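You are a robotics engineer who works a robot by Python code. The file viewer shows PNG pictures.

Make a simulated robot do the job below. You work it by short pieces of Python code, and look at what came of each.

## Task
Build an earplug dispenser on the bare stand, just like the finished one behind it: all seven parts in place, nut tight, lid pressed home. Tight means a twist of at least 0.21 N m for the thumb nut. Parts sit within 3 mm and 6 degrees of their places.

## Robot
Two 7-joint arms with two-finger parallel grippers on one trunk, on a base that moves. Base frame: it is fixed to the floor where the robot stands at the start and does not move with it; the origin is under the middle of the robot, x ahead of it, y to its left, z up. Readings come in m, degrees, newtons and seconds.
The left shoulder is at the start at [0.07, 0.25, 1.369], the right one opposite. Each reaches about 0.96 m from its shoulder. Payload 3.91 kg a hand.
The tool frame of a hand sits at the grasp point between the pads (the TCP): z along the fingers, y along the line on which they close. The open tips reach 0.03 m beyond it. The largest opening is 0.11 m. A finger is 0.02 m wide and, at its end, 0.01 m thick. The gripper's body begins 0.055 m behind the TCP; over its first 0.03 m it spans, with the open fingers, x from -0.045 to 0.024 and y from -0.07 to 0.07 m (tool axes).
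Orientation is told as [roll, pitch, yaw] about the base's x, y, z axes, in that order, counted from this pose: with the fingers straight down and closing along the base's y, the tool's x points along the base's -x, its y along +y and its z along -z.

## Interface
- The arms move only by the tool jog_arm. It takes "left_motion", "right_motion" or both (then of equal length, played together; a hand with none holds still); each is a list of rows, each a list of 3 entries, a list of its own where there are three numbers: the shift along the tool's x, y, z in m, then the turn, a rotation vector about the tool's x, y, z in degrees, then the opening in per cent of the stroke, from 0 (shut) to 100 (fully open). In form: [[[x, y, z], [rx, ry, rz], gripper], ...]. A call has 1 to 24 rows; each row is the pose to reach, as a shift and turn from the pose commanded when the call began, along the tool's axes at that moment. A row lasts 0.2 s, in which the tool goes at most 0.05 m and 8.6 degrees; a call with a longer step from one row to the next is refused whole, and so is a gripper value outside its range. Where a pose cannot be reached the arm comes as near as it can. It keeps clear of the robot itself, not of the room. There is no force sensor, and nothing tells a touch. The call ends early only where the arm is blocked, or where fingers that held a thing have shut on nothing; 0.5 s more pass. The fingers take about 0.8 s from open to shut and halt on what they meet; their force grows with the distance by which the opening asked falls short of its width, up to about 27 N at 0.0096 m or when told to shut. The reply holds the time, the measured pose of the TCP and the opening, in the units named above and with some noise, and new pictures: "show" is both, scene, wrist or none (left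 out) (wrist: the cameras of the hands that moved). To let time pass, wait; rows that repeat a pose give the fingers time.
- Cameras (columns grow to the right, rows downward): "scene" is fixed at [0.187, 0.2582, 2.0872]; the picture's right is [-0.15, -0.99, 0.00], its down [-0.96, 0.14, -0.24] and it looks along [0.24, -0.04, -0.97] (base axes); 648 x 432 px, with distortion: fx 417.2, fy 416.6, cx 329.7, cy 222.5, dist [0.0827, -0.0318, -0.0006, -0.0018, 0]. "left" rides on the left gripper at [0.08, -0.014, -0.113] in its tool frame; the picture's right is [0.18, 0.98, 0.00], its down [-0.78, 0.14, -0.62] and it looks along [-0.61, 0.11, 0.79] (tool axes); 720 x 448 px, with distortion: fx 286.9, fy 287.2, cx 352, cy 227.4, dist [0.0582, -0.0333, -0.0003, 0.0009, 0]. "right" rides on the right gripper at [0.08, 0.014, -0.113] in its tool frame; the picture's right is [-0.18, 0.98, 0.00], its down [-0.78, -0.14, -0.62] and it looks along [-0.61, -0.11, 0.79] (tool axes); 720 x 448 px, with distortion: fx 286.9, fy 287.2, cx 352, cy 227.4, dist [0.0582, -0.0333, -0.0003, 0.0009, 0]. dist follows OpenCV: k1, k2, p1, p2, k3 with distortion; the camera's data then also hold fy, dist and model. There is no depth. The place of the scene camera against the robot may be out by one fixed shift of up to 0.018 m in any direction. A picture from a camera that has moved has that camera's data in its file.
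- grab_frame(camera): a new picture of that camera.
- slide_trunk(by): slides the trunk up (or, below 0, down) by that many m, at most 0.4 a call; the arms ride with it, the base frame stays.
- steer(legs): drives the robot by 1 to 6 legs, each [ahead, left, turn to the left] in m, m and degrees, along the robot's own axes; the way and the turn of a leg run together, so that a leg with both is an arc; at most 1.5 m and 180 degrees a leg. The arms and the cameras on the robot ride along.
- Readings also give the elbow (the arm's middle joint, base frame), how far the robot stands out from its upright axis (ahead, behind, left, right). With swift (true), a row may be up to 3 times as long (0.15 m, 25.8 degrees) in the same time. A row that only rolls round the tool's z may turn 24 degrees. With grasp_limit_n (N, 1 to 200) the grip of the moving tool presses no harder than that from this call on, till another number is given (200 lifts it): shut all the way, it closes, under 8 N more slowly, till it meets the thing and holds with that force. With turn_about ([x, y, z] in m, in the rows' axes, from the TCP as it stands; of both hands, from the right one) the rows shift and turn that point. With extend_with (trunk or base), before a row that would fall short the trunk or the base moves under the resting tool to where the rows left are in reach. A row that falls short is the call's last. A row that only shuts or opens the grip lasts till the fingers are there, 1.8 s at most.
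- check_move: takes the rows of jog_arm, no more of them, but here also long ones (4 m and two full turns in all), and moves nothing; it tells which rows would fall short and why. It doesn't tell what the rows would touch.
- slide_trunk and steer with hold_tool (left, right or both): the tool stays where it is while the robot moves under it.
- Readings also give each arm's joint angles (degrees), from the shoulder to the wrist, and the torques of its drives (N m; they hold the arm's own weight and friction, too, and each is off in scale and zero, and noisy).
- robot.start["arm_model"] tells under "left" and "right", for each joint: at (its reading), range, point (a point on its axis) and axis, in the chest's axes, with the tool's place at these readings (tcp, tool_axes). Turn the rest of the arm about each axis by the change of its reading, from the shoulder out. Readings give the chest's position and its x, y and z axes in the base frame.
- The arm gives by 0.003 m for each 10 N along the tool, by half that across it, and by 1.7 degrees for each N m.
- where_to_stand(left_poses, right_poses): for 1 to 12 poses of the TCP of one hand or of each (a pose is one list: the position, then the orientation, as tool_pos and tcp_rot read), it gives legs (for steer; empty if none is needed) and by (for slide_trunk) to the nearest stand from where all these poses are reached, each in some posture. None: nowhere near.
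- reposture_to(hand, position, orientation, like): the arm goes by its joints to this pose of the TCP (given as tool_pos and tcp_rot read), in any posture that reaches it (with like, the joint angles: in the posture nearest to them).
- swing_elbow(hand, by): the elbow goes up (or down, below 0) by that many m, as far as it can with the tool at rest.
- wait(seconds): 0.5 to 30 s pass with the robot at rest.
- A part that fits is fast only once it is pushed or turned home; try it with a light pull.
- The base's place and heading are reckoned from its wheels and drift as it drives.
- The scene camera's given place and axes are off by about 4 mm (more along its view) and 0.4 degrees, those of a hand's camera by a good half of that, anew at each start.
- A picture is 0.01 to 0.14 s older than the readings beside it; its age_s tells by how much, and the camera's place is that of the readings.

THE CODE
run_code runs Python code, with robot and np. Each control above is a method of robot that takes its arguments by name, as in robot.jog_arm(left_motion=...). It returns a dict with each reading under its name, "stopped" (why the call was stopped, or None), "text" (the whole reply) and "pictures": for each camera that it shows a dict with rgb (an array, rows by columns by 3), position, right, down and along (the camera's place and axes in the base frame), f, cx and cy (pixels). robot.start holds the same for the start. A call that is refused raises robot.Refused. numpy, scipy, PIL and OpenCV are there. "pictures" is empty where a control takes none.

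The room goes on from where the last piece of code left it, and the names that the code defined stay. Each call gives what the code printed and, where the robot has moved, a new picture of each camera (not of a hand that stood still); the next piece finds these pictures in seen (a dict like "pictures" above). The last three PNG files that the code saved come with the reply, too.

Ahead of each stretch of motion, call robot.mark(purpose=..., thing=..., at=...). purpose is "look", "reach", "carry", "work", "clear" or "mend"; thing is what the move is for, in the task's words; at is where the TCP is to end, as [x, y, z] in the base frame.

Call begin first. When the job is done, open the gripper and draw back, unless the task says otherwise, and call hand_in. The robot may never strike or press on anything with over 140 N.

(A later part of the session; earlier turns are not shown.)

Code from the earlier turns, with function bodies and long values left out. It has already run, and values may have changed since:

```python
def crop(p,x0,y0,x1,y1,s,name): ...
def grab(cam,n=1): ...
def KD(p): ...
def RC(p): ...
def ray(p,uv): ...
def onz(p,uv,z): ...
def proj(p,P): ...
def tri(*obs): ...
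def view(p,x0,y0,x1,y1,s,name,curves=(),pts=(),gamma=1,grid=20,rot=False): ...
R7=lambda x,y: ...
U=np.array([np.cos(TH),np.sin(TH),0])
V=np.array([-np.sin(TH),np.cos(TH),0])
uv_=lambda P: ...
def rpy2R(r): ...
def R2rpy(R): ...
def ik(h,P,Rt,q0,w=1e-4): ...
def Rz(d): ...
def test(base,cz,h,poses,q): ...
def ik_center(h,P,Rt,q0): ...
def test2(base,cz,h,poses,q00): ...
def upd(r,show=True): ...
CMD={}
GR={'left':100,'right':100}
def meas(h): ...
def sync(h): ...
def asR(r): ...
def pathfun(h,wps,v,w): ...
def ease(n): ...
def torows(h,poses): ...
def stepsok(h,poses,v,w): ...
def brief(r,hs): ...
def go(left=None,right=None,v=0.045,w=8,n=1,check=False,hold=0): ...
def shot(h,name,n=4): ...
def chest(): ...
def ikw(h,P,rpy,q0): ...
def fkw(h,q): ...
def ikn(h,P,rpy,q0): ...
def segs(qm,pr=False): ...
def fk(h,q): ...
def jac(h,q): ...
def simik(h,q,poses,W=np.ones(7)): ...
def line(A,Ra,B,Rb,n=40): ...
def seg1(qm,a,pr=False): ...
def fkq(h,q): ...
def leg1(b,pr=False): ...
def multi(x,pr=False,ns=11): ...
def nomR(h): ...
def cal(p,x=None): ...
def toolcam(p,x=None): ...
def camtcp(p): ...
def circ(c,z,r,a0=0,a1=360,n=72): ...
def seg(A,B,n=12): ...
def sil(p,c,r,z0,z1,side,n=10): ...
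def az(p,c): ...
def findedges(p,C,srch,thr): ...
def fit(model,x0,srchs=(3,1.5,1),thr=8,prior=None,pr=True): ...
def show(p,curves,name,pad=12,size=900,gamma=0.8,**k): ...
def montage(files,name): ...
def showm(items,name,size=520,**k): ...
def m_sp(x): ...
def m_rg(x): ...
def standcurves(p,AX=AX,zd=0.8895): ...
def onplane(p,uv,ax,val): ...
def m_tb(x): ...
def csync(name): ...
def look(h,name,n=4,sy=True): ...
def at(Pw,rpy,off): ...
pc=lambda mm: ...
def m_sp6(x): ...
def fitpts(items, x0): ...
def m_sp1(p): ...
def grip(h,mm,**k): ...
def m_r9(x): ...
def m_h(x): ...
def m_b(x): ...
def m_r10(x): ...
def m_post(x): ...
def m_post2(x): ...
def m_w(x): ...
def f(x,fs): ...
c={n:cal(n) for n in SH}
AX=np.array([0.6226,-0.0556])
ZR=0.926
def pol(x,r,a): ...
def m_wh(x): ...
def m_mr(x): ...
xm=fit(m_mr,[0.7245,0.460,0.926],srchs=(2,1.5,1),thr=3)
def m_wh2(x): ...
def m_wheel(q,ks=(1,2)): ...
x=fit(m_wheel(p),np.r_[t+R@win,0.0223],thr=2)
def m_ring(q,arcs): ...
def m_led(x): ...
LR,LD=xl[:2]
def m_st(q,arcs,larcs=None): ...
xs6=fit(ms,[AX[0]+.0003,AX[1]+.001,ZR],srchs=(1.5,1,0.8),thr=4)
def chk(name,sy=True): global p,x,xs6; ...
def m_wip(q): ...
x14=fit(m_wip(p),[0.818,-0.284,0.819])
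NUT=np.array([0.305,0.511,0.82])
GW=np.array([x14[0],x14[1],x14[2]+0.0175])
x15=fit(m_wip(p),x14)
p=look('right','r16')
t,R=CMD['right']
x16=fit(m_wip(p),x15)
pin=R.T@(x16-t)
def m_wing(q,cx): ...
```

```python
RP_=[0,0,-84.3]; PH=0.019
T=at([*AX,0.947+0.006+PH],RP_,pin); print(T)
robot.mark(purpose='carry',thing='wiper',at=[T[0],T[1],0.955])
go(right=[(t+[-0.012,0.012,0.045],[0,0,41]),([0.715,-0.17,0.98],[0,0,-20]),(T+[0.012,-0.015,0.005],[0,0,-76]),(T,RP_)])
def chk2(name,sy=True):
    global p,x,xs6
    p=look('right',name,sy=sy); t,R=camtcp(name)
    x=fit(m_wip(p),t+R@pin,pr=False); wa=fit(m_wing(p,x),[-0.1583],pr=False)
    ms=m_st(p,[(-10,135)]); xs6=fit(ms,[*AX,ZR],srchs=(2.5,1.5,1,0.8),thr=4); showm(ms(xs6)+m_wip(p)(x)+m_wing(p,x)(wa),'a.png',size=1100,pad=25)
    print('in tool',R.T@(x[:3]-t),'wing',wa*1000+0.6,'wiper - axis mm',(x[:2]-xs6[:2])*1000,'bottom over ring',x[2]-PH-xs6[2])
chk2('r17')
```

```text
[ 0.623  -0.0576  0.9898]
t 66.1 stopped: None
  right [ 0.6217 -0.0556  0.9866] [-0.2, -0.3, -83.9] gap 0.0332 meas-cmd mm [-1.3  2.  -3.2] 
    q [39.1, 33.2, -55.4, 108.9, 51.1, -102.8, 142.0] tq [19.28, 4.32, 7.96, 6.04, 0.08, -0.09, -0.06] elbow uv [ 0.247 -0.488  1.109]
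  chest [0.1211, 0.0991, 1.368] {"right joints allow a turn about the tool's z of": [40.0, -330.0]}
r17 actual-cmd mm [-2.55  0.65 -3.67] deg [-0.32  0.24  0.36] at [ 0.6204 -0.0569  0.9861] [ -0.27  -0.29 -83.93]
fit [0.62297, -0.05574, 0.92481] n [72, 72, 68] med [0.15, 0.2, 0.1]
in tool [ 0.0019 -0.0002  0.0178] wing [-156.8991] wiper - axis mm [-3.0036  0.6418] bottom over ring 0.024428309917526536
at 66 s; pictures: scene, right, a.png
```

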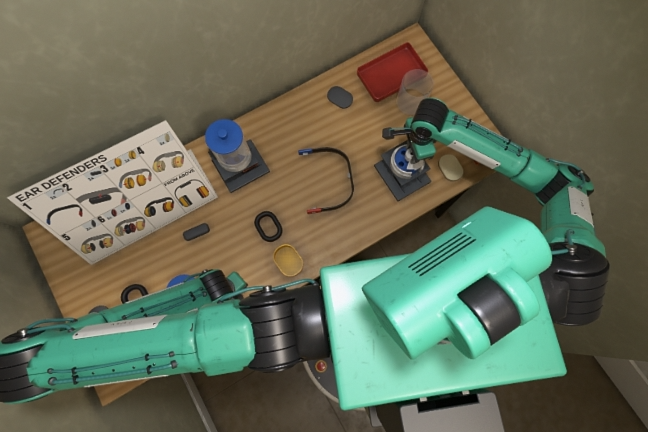

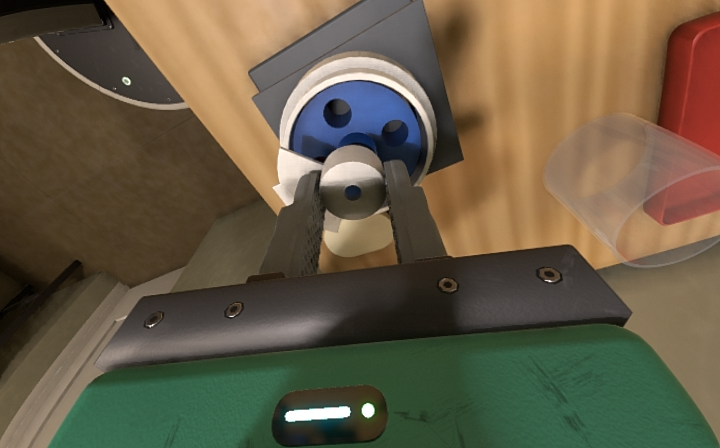

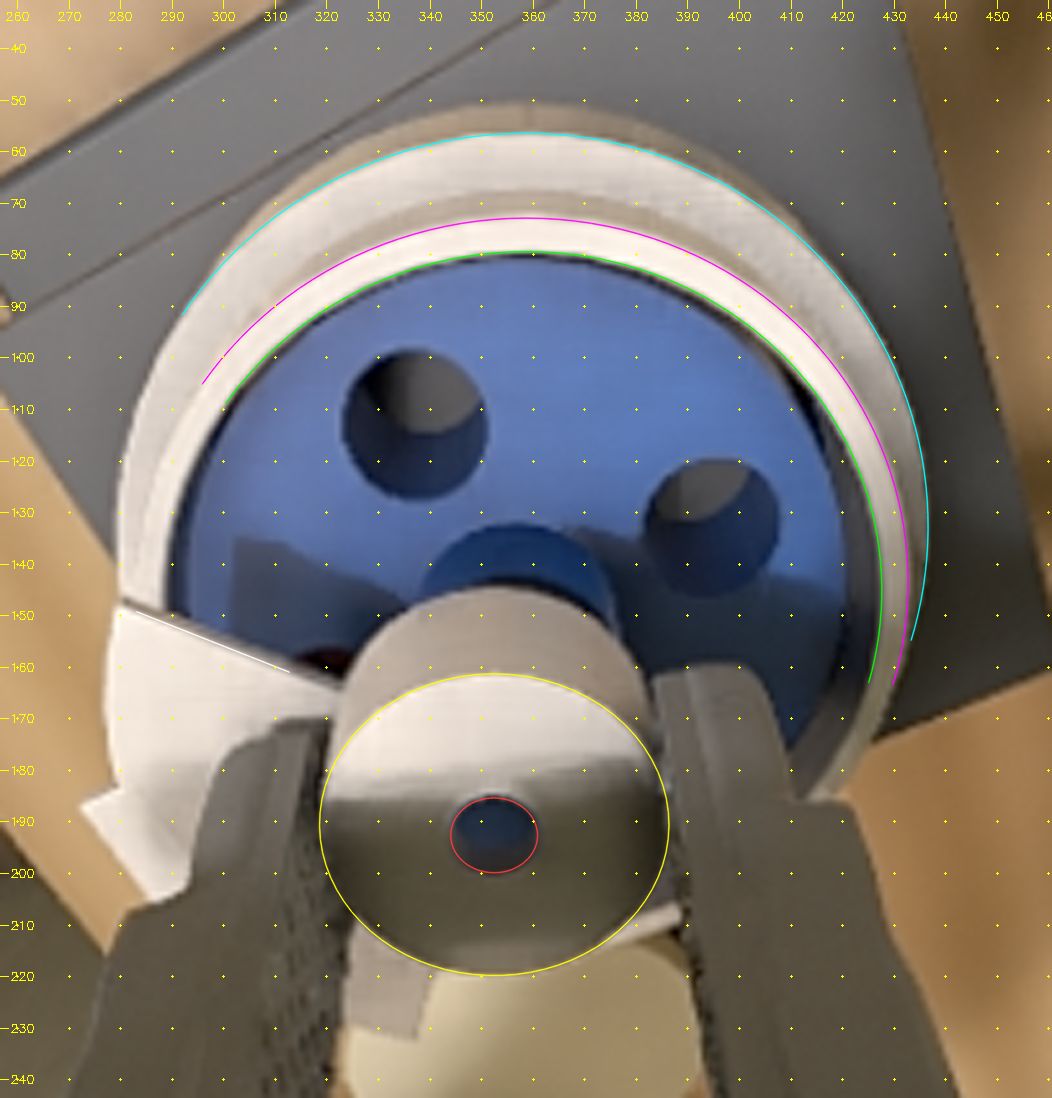

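```python
RP_=[0,0,-84.5]
T=at([xs6[0],xs6[1],xs6[2]+0.011+PH],RP_,pin)
go(right=[(T+[0,0,0.006],RP_),(T,RP_)],v=0.005)
chk2('r18')
```

```text
t 67.2 stopped: None
  right [ 0.6243 -0.0587  0.9746] [0.2, 0.0, -84.9] gap 0.0332 meas-cmd mm [ 1. -1.  2.] 
    q [38.2, 33.3, -55.4, 107.7, 50.0, -101.0, 141.8] tq [18.32, 4.15, 6.97, 6.06, -0.01, -0.09, -0.11] elbow uv [ 0.242 -0.487  1.109]
  chest [0.1212, 0.0991, 1.368] {"right joints allow a turn about the tool's z of": [50.0, -330.0]}
r18 actual-cmd mm [ 1.48 -1.59  2.52] deg [-0.02 -0.3  -0.4 ] at [ 0.6248 -0.0593  0.9751] [  0.3   -0.04 -84.9 ]
fit [0.62334, -0.05545, 0.92538] n [72, 71, 70] med [0.15, 0.2, 0.1]
in tool [ 0.0021 -0.0001  0.0173] wing [-158.4619] wiper - axis mm [ 1.2268 -1.7436] bottom over ring 0.013391872343969102
at 67 s; pictures: scene, right, a.png
```

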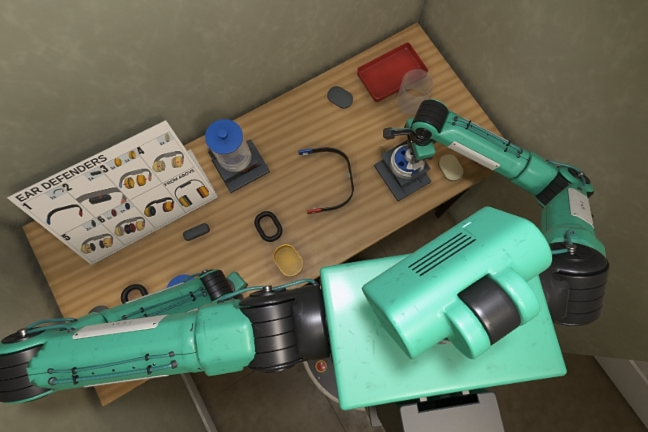

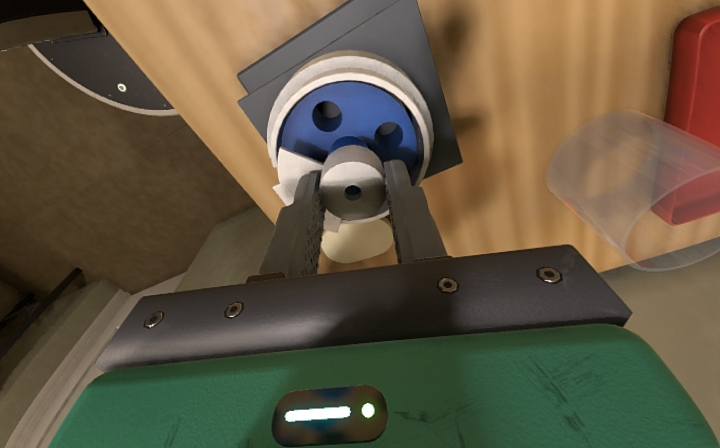

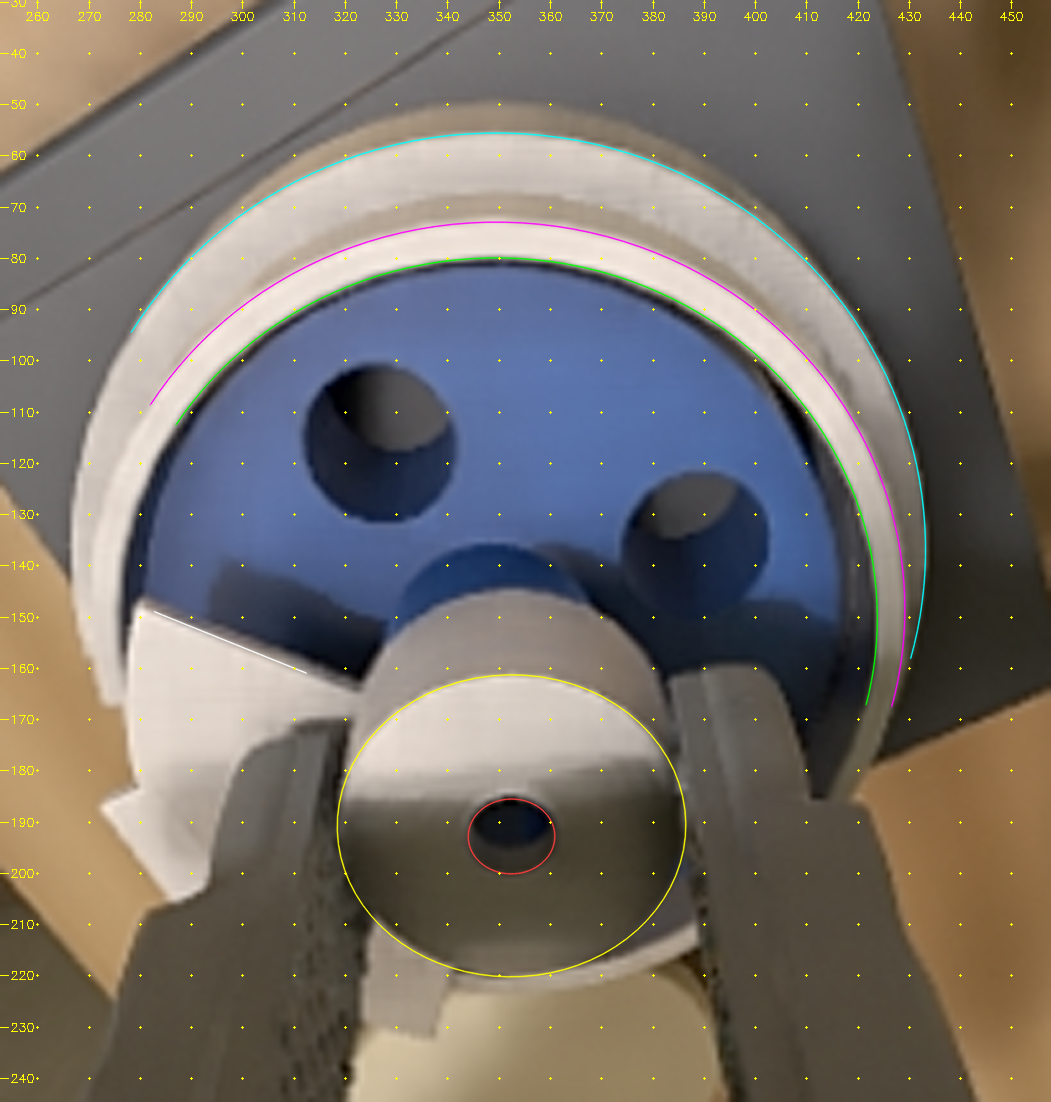

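```python
t,R=CMD['right']; R=Rz(0.5)@R; dd=np.r_[-(x[:2]-xs6[:2]),0]
go(right=[(t+dd+[0,0,-0.002],R),(t+dd+[0,0,-0.005],R)],v=0.002)
chk2('r19')
```

```text
t 68.5 stopped: None
  right [ 0.622  -0.0553  0.9694] [0.2, -0.1, -84.4] gap 0.0332 meas-cmd mm [-1.6  2.3 -0.7] 
    q [37.8, 33.1, -55.8, 107.5, 49.5, -100.6, 141.5] tq [17.66, 3.79, 6.95, 6.06, 0.08, -0.11, -0.13] elbow uv [ 0.24  -0.486  1.106]
  chest [0.1211, 0.0992, 1.3681] {"right joints allow a turn about the tool's z of": [50.0, -330.0]}
r19 actual-cmd mm [-1.47  0.75 -1.44] deg [-0.03  0.16 -0.07] at [ 0.6221 -0.0568  0.9686] [  0.14  -0.06 -84.46]
fit [0.62305, -0.05518, 0.92454] n [72, 69, 71] med [0.2, 0.3, 0.2]
in tool [ 0.002  -0.0002  0.0178] wing [-157.8165] wiper - axis mm [-1.2655  0.2897] bottom over ring 0.007332885050506444
at 68 s; pictures: scene, right, a.png
```

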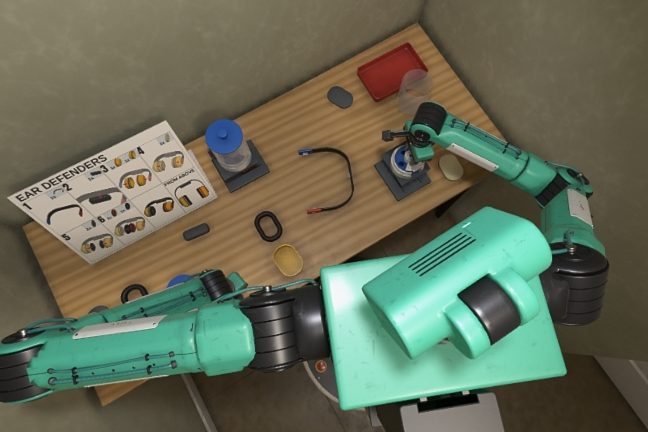

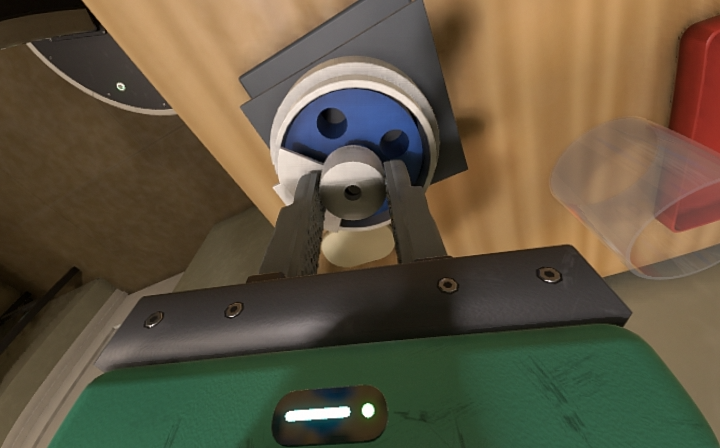

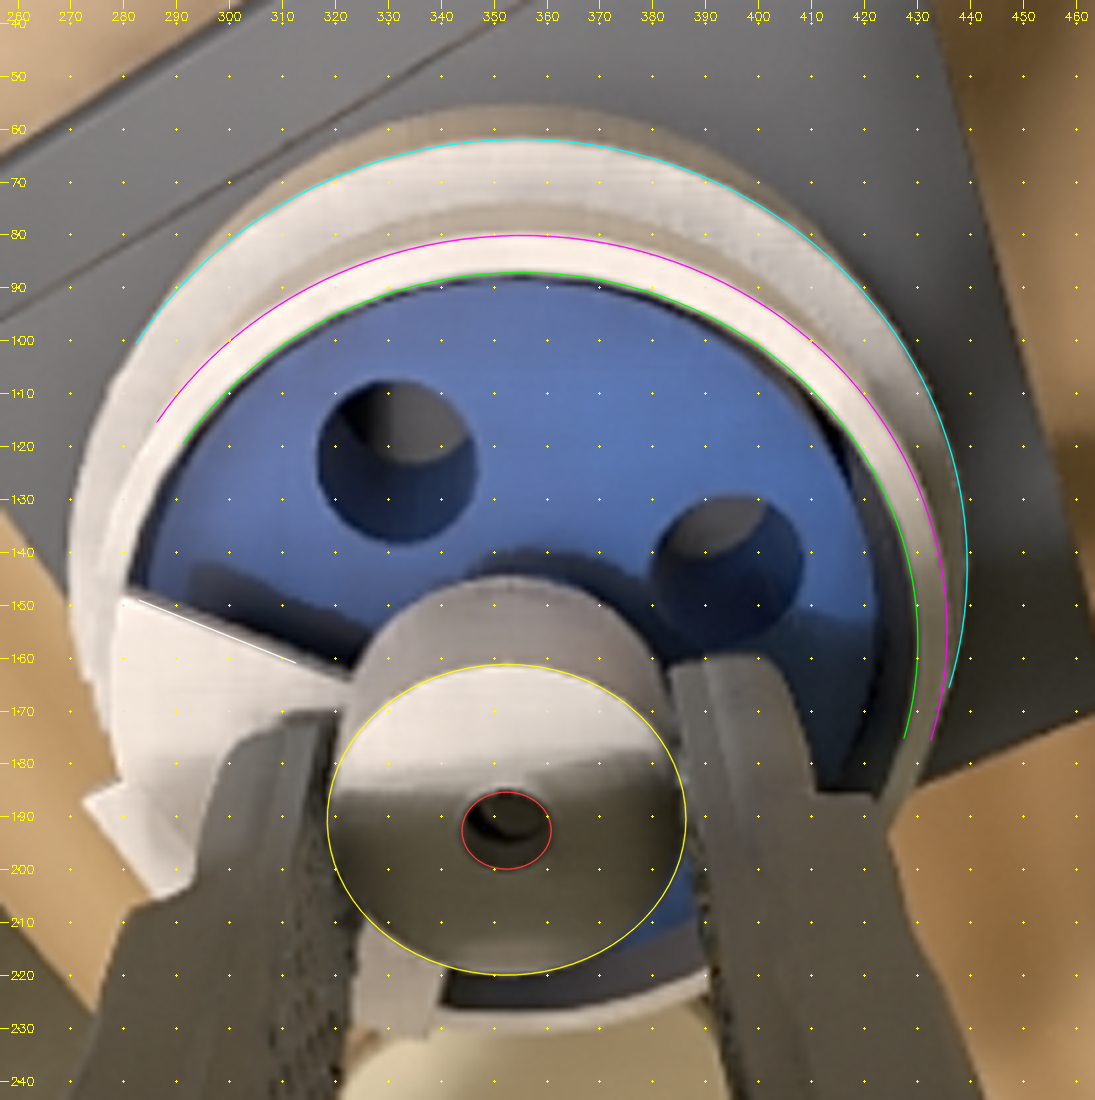

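```python
t,R=CMD['right']; dd=np.array([0.0005,-0.0001,0])
go(right=[(t+dd+[0,0,-0.0005],R),(t+dd+[0,0,-0.005],R)],v=0.002)
chk2('r20',False)
```

```text
t 69.4 stopped: None
  right [ 0.622  -0.0567  0.9647] [0.2, -0.2, -84.4] gap 0.0332 meas-cmd mm [-0.6  0.2  1.1] 
    q [38.1, 33.4, -56.7, 106.9, 49.7, -99.6, 141.5] tq [18.12, 5.14, 8.03, 6.21, -0.02, 0.01, -0.09] elbow uv [ 0.243 -0.488  1.105]
  chest [0.1212, 0.0992, 1.3685] {"right joints allow a turn about the tool's z of": [50.0, -330.0]}
r20 actual-cmd mm [ 0.07 -0.79  1.53] deg [-0.09 -0.04  0.07] at [ 0.6227 -0.0577  0.9652] [  0.17  -0.16 -84.39]
fit [0.62243, -0.05516, 0.92537] n [72, 70, 72] med [0.2, 0.35, 0.2]
in tool [ 0.002  -0.0002  0.0176] wing [-157.7373] wiper - axis mm [-0.0638 -0.5782] bottom over ring 0.003169666797429138
at 69 s; pictures: scene, right, a.png
```

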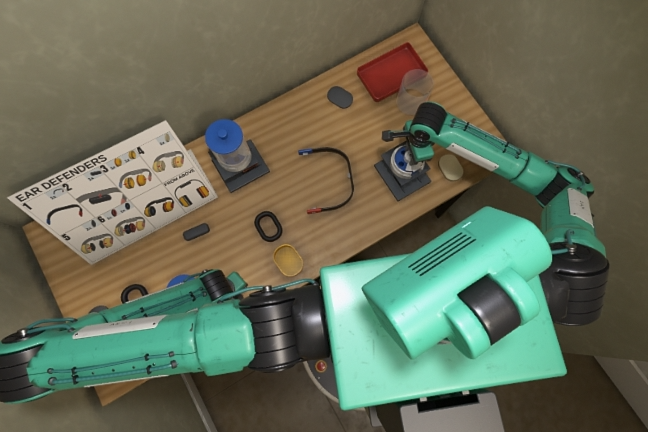

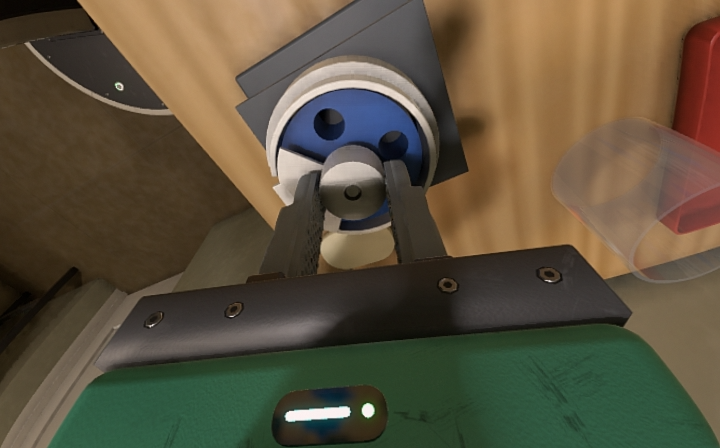

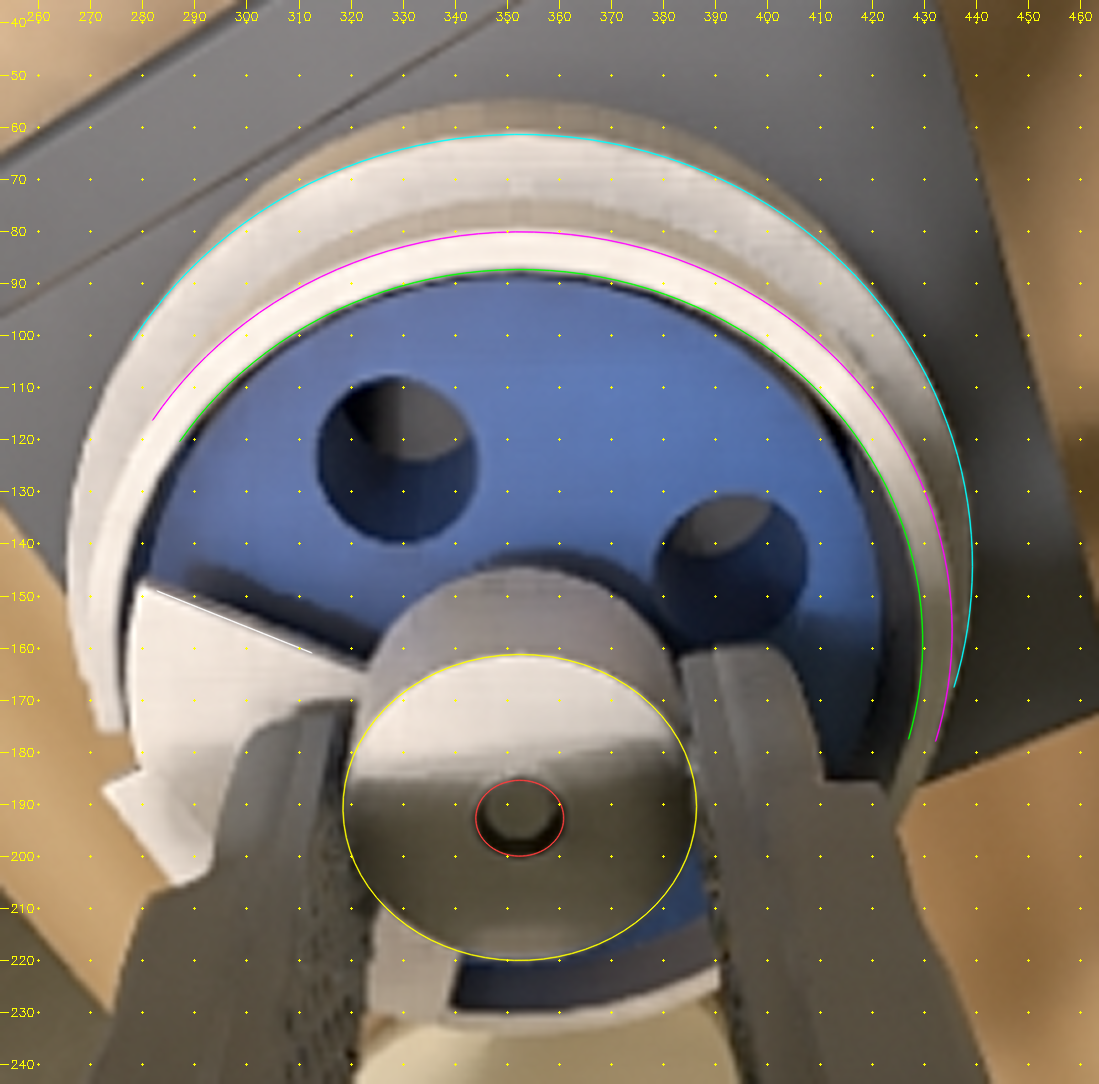

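```python
t,R=CMD['right']
go(right=[(t+[0,0.0002,-0.0115],R)],v=0.003)
chk2('r21',False)
```

```text
t 70.8 stopped: None
  right [ 0.6239 -0.0581  0.9572] [0.2, 0.0, -84.4] gap 0.0332 meas-cmd mm [ 1.3 -1.4  5.1] 
    q [37.6, 33.3, -56.8, 106.0, 49.1, -98.5, 140.9] tq [15.12, 5.65, 6.12, 2.97, -0.44, 0.12, -0.09] elbow uv [ 0.24  -0.484  1.103]
  chest [0.1208, 0.1, 1.3689] {"right joints allow a turn about the tool's z of": [50.0, -330.0]}
r21 actual-cmd mm [ 0.99 -1.33  4.68] deg [ 0.09 -0.02 -0.03] at [ 0.6236 -0.058   0.9568] [  0.17   0.02 -84.5 ]
fit [0.62306, -0.05584, 0.92527] n [72, 72, 70] med [0.2, 0.3, 0.2]
in tool [ 0.0018 -0.0003  0.0183] wing [-157.6798] wiper - axis mm [ 0.1535 -0.4007] bottom over ring -0.005714597008141364
at 71 s; pictures: scene, right, a.png
```

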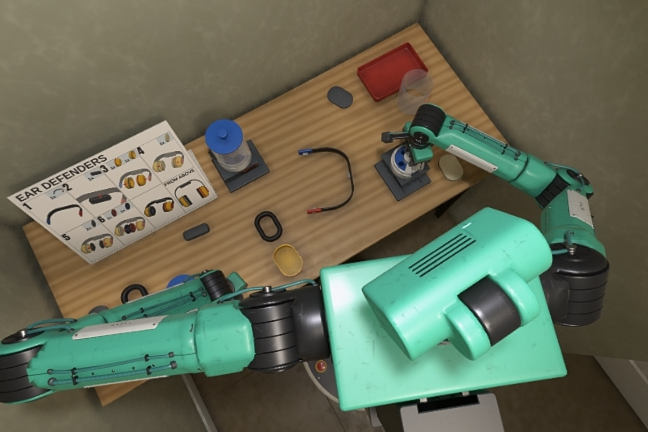

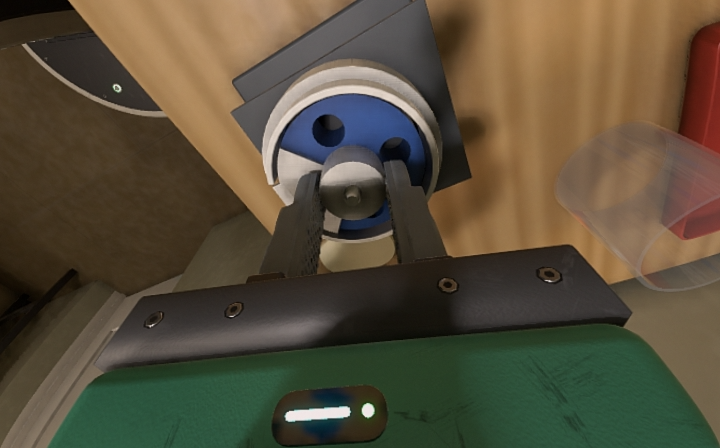

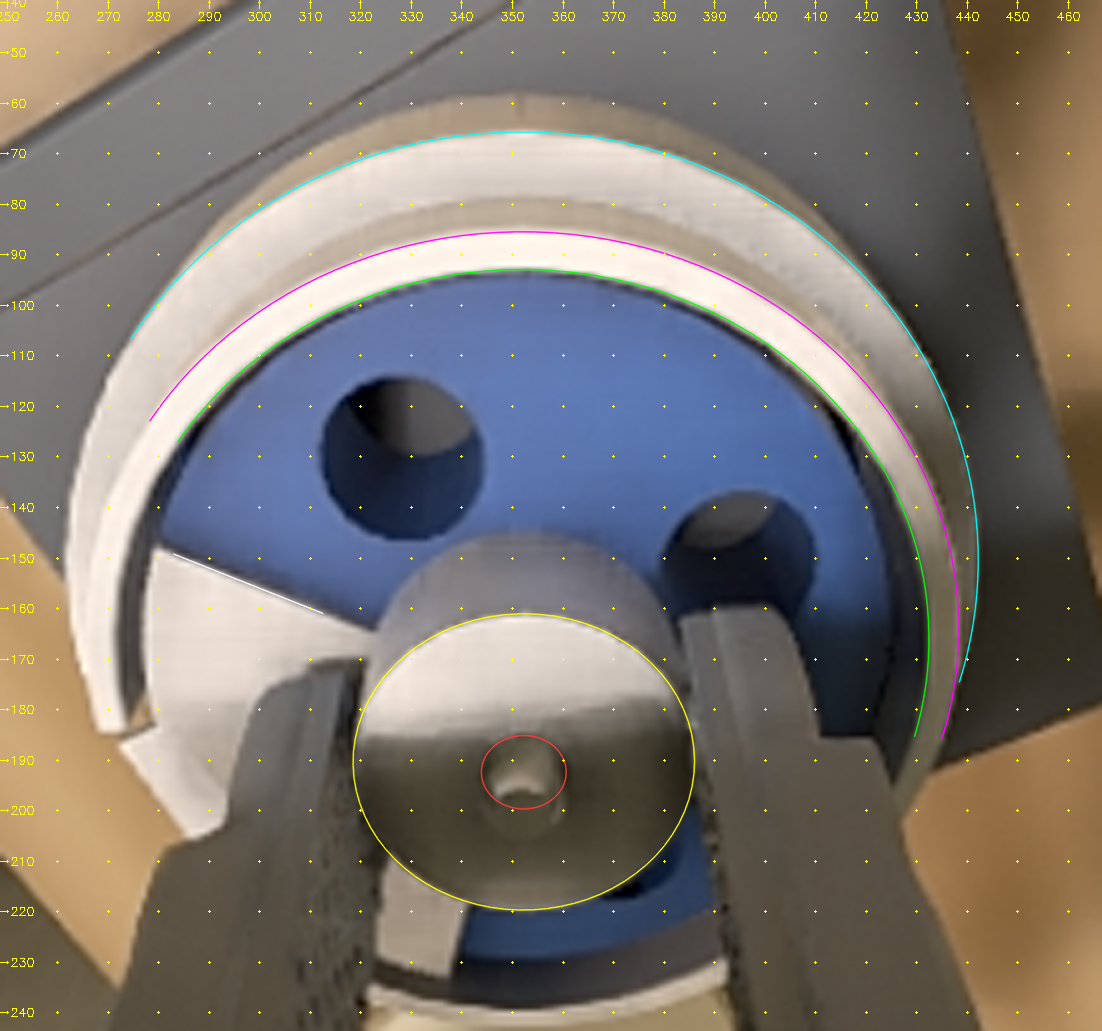

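```python
q=c['l2']
def m_l2(x):
    a=az(q,x); return [(q,circ(x,x[2],0.0428,a+110,a+150,20)),(q,circ(x,x[2],0.0428,a+207,a+255,20))]+[(q,circ(x,x[2]-0.036,LR,a-70,a+45,30))]+[(q,sil(q,x,0.017,x[2]+0.007,x[2]+0.011,s)) for s in(1,-1)]+[(q,sil(q,x,LR,x[2]-0.032,x[2]-0.018,-1))]
xq=fit(m_l2,xm,srchs=(2,1.5,1),thr=3)
a=az(q,xq)
view(q,270,205,380,270,12,'a.png',gamma=0.9,grid=0,curves=[circ(xq,xq[2]+0.0133,0.017,a-90,a-35),circ(xq,xq[2]+0.0133,0.017,a+35,a+90),circ(xq,xq[2],0.0443,a-90,a+60)],rot=True)
q=c['l0']; x0_=fit(lambda x:[(q,circ(x,x[2],0.0428,110,250,50)),(q,circ(x,x[2]-0.036,LR,160,262,50))],xm,srchs=(2,1.5,1),thr=3)
view(q,475,150,590,250,10,'b.png',gamma=0.8,grid=0,curves=[circ(x0_,x0_[2]+0.0133,0.017),circ(x0_,x0_[2]+0.0133+0.014,0.0142)])
```

```text
fit [0.72825, 0.46292, 0.92637] n [20, 20, 30, 10, 10, 8] med [0.09, 0.21, 0.1, 0.1, 0.3, 0.25]
fit [0.72794, 0.46433, 0.92292] n [48, 50] med [0.09, 0.1]
at 71 s; pictures: a.png, b.png
```

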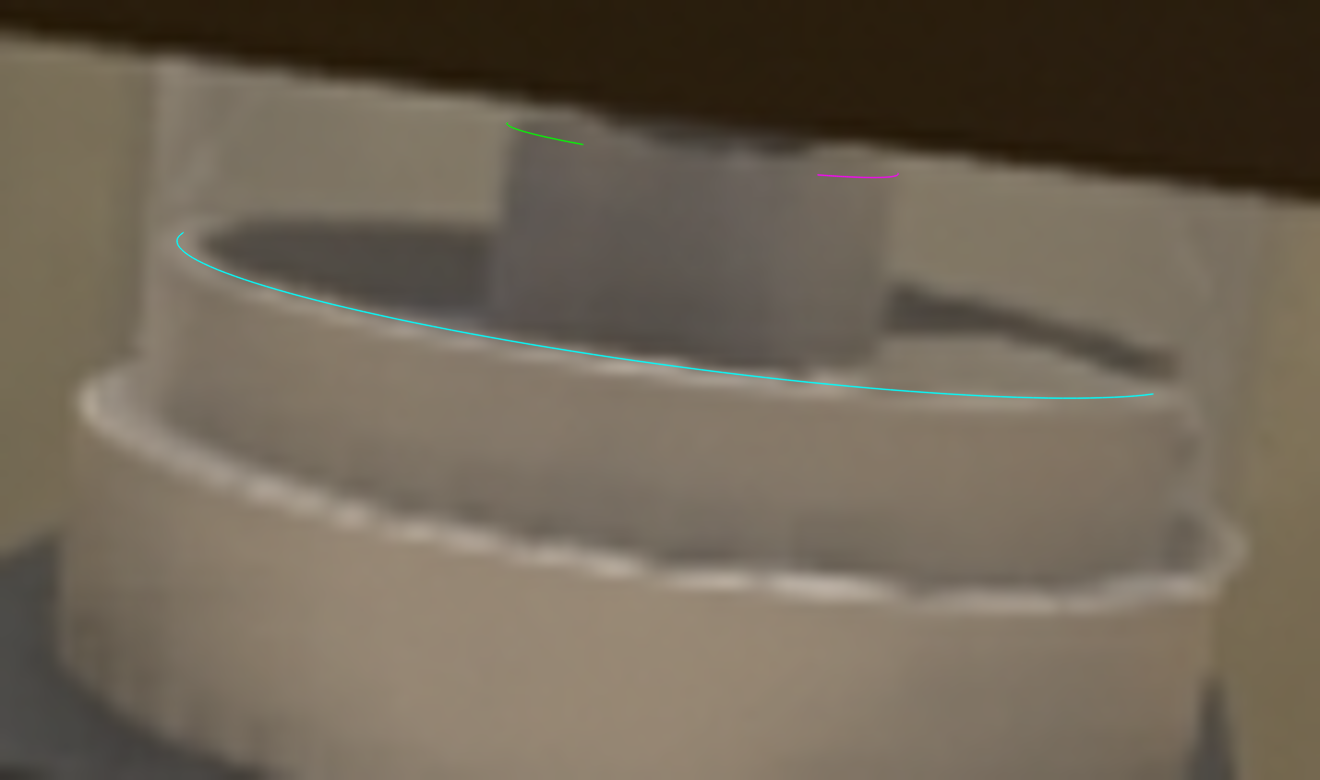

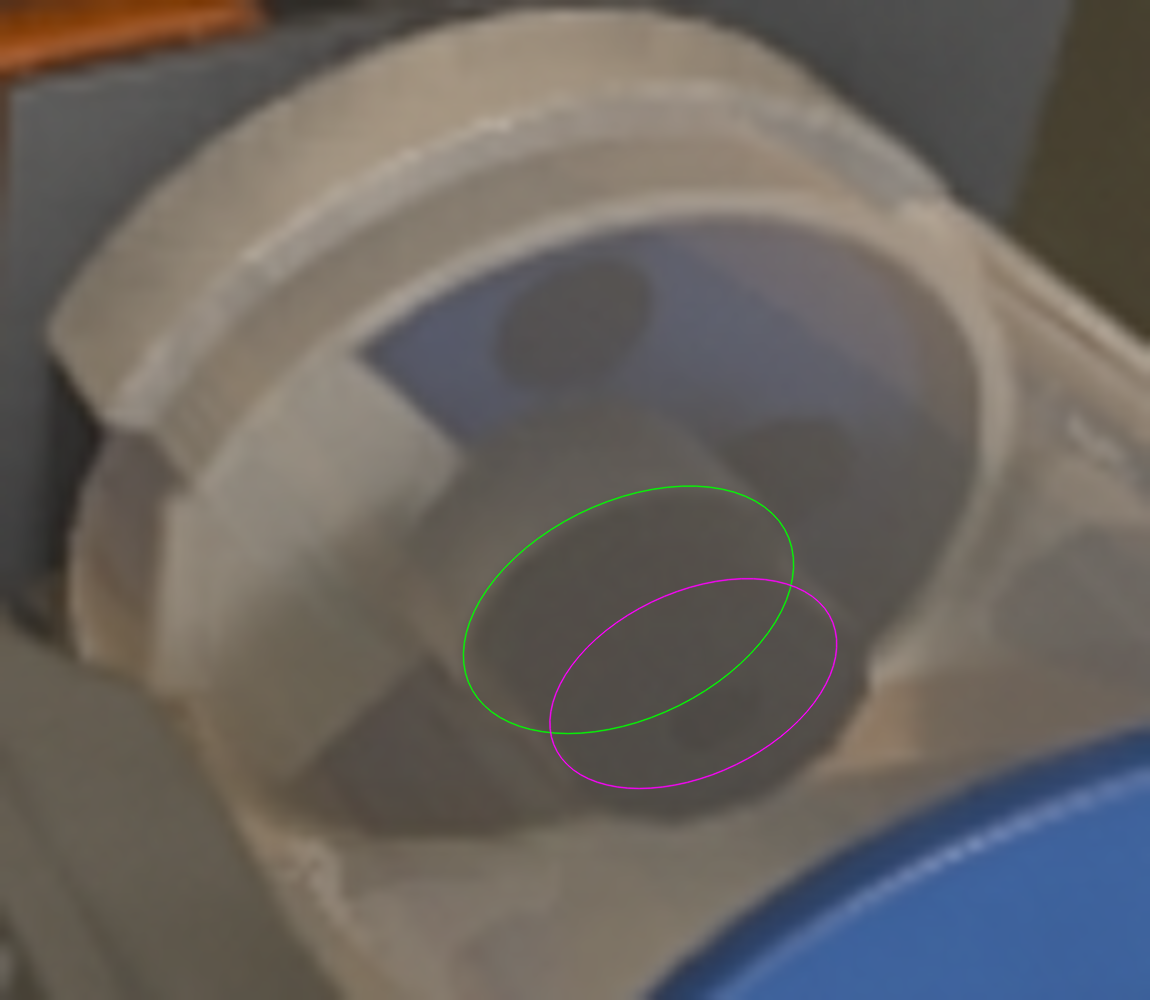

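```python
t,R=CMD['right']
robot.mark(purpose='clear',thing='wiper',at=(t+[0,0,0.05]).tolist())
r=upd(robot.jog_arm(right_motion=torows('right',[(t+[0,0,.002],R,0),(t+[0,0,.002],R,pc(44))])),False); CMD['right']=(t+[0,0,.002],R); GR['right']=pc(44); brief(r,['right'])
go(right=[(t+[0,0,0.05],R)],v=0.03)
p=look('right','r22')
ms=m_st(p,[(-10,170)]); xs6=fit(ms,[*AX,ZR],srchs=(2.5,1.5,1,0.8),thr=4); x=fit(m_wip(p),xs6+[0,0,.013]); print('wiper',(x-xs6)*1000,fit(m_wing(p,x),[-0.1583])*1000+.6)
view(p,260,40,450,220,5,'a.png',gamma=0.7,grid=10)
view(c['r13'],20,55,160,165,5,'_m0.bmp',gamma=0.7,grid=10); view(c['r2'],290,100,370,170,8,'_m1.bmp',gamma=0.7,grid=10); montage(['_m0.bmp','_m1.bmp'],'b.png')
for uv in [(305,122),(346.5,112.5),(355.5,153.5),(317.5,162)]: print(uv_(onz(c['r2'],uv,0.818)))
```

```text
t 71.6 stopped: None
  right [ 0.6249 -0.0576  0.9553] [0.1, 0.0, -84.4] gap 0.0441 meas-cmd mm [ 2.3 -0.9  1.2] 
    q [37.5, 33.3, -56.9, 106.0, 49.0, -98.5, 140.9] tq [17.96, 4.31, 7.91, 6.63, -0.03, -0.09, 0.0] elbow uv [ 0.24  -0.484  1.105]
  chest [0.1201, 0.0997, 1.3688] {"right joints allow a turn about the tool's z of": [50.0, -330.0]}
t 72.5 stopped: None
  right [ 0.6231 -0.0587  1.0016] [0.2, 0.0, -84.4] gap 0.0441 meas-cmd mm [ 0.5 -2.  -0.5] 
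    q [39.8, 33.5, -54.3, 109.9, 52.2, -103.9, 142.6] tq [17.92, 4.05, 8.14, 5.71, 0.05, -0.15, -0.02] elbow uv [ 0.246 -0.49   1.11 ]
  chest [0.1203, 0.0998, 1.3688] {"right joints allow a turn about the tool's z of": [40.0, -330.0]}
r22 actual-cmd mm [-0.67 -2.19  0.21] deg [ 0.06 -0.05  0.02] at [ 0.6219 -0.0589  1.0024] [  0.2   -0.01 -84.44]
fit [0.62202, -0.05581, 0.92614] n [90, 90, 90] med [0.1, 0.2, 0.1]
fit [0.62181, -0.05648, 0.93979] n [69, 53] med [0.21, 0.31]
fit [-0.15993] n [20] med [0.19]
wiper [-0.2094 -0.6739 13.6534] [-159.3304]
[ 0.4426 -0.5632  0.818 ]
[ 0.4501 -0.5085  0.818 ]
[ 0.5052 -0.5162  0.818 ]
[ 0.4985 -0.5711  0.818 ]
at 72 s; pictures: scene, right, a.png, b.png
```

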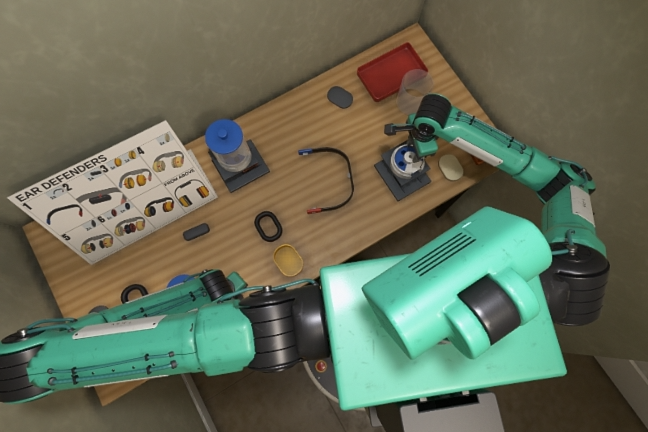

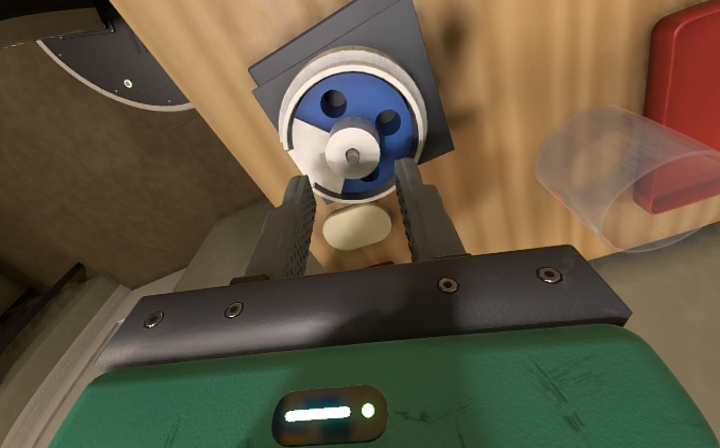

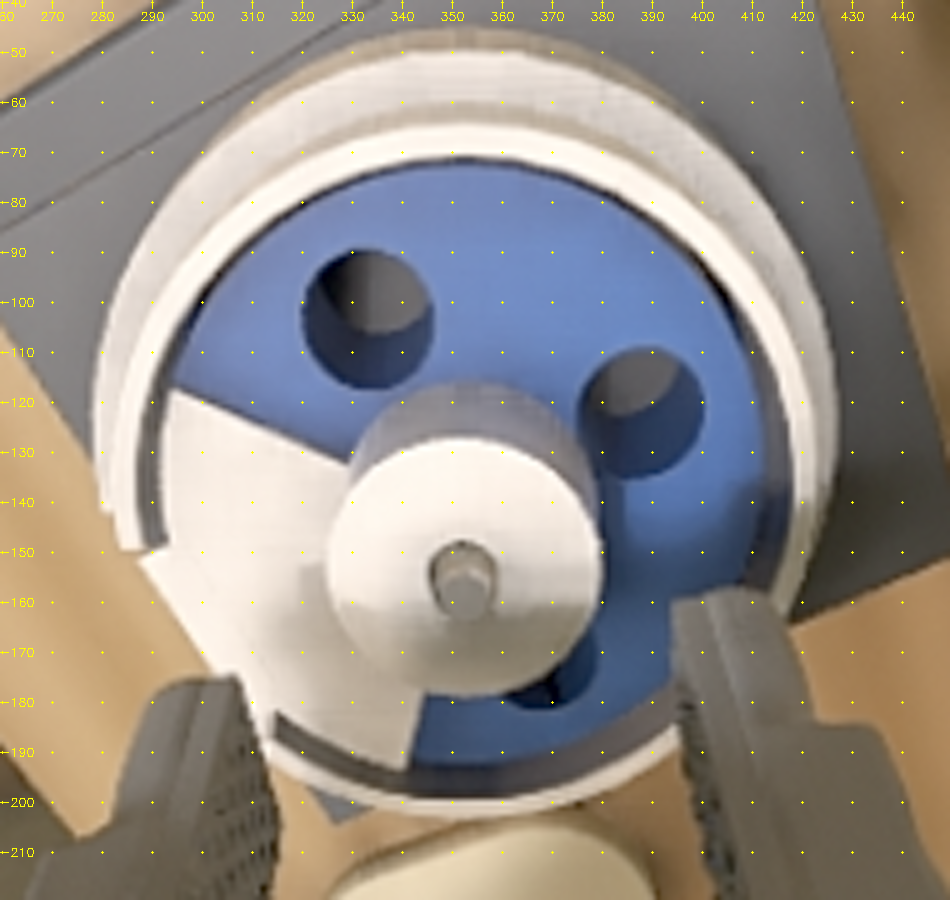

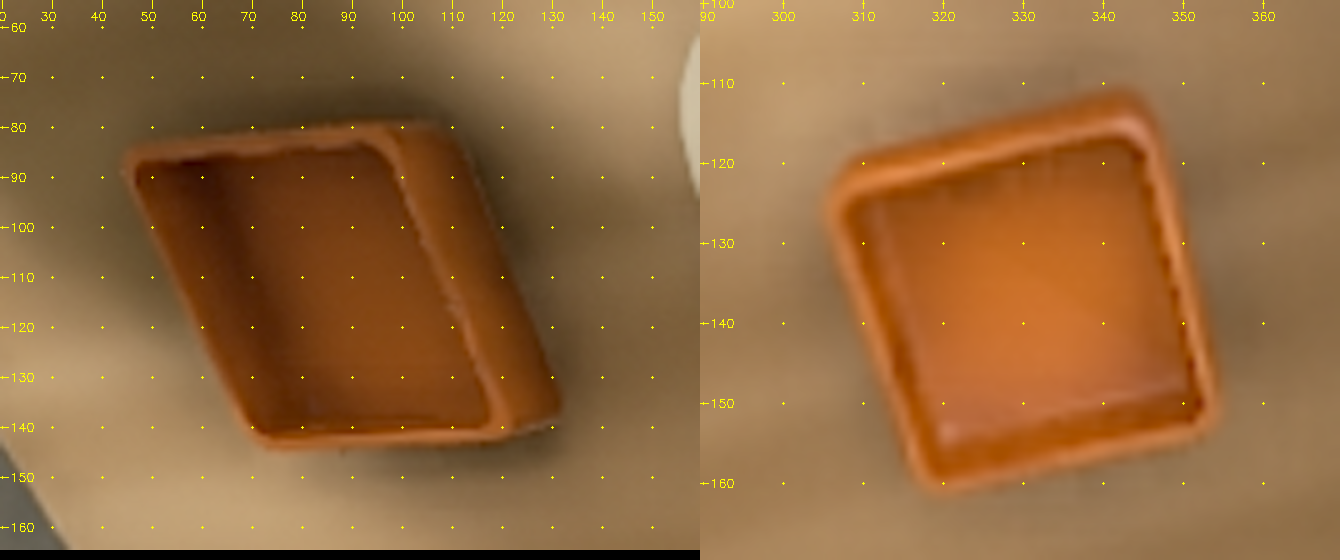

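```python
def loc(cx,yaw,pts):
    Rm=Rz(yaw); return np.array(pts,float)@Rm.T+[cx[0],cx[1],0]
def side(cx,yaw,a,b,z,k,f0=-0.75,f1=0.75,n=16):
    f=np.linspace(f0,f1,n); o=np.ones(n)
    P={'f':(-a*o,b*f),'b':(a*o,b*f),'l':(a*f,b*o),'r':(a*f,-b*o)}[k]
    return loc(cx,yaw,np.stack([P[0],P[1],z*o],1))
def m_tr(x):
    o=[]; y=x[3]*1000
    for n,top,bot in(('r2','brl','f'),('r13','br','l'),('r9','br','l'),('r4','fr','bl'),('l6','fr','l'),('r7','fr','l')):
        o+=[(c[n],side(x,y,x[4],x[5],x[2],k)) for k in top]+[(c[n],side(x,y,x[4],x[5],x[6],k)) for k in bot]
    return o
t0_=0.474*U-0.540*V
xtr=fit(m_tr,[t0_[0],t0_[1],0.819,0.0145,0.0275,0.0275,0.8005],thr=3); showm(m_tr(xtr),'a.png',size=280)
# model tray relative to its axis
q=c['l2']; MY=110.8
def m_mt(x):
    cx=pol(xq,-x[0],MY); return [(q,side(cx,MY,x[1],x[1],x[2],k)) for k in 'fbr']
xmt=fit(m_mt,[0.026,0.0275,0.831],thr=3); showm(m_mt(xmt),'_a.bmp',size=600)
q=c['l0']
def m_mt0(x):
    cx=pol(x0_,-x[0],MY); return [(q,side(cx,MY,xtr[4],xtr[4],xmt[2]-xq[2]+x0_[2],'f',-0.3,0.75))]
print(fit(m_mt0,[0.026],thr=3))
ZB=ZR-0.036-0.078
q=c['r1']; 
for n,uvs in(('r1',[(622.5,183.5),(620.5,191),(622,213.5),(584.5,227),(576,202)]),('r2',[(565,66.5),(561,81),(560,102),(508.5,101),(508.5,130),(507,88)]),('r3',[(333,196),(340,210),(362,169)])):
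    for uv in uvs: print(n,uv,(uv_(onz(c[n],uv,0.8135)-[*AX,0])*1000).round(1))
view(c['r13'],270,30,440,125,7,'_b.bmp',gamma=0.6,grid=10); montage(['_a.bmp','_b.bmp'],'b.png')
```

```text
fit [0.64512, -0.31904, 0.8172, 0.01585, 0.02542, 0.02533, 0.7983] n [15, 15, 16, 0, 16, 0, 3, 14, 16, 15, 16, 16, 16, 16, 16, 16, 16, 16, 3, 15] med [0.78, 0.18, 0.1, None, 0.12, None, 0.18, 0.18, 0.71, 0.13, 0.92, 0.12, 0.21, 0.1, 0.05, 0.12, 0.52, 0.37, 0.27, 0.7]
fit [0.02527, 0.02702, 0.83145] n [16, 14, 16] med [0.25, 0.35, 0.15]
fit [0.02714] n [16] med [0.2]
[0.0271]
r1 (622.5, 183.5) [-60.7  33.2 813.5]
r1 (620.5, 191) [-46.9  29.8 813.5]
r1 (622, 213.5) [  4.4  29.  813.5]
r1 (584.5, 227) [  2.8 -26.9 813.5]
r1 (576, 202) [-61.7 -31.7 813.5]
r2 (565, 66.5) [-61.7  34.  813.5]
r2 (561, 81) [-46.7  30.7 813.5]
r2 (560, 102) [-21.3  31.2 813.5]
r2 (508.5, 101) [-45.  -27.6 813.5]
r2 (508.5, 130) [ -7.1 -28.6 813.5]
r2 (507, 88) [-61.2 -28.9 813.5]
r3 (333, 196) [  5.2 -29.7 813.5]
r3 (340, 210) [  6.1  -1.7 813.5]
r3 (362, 169) [-64.3 -29.7 813.5]
at 72 s; pictures: a.png, b.png
```

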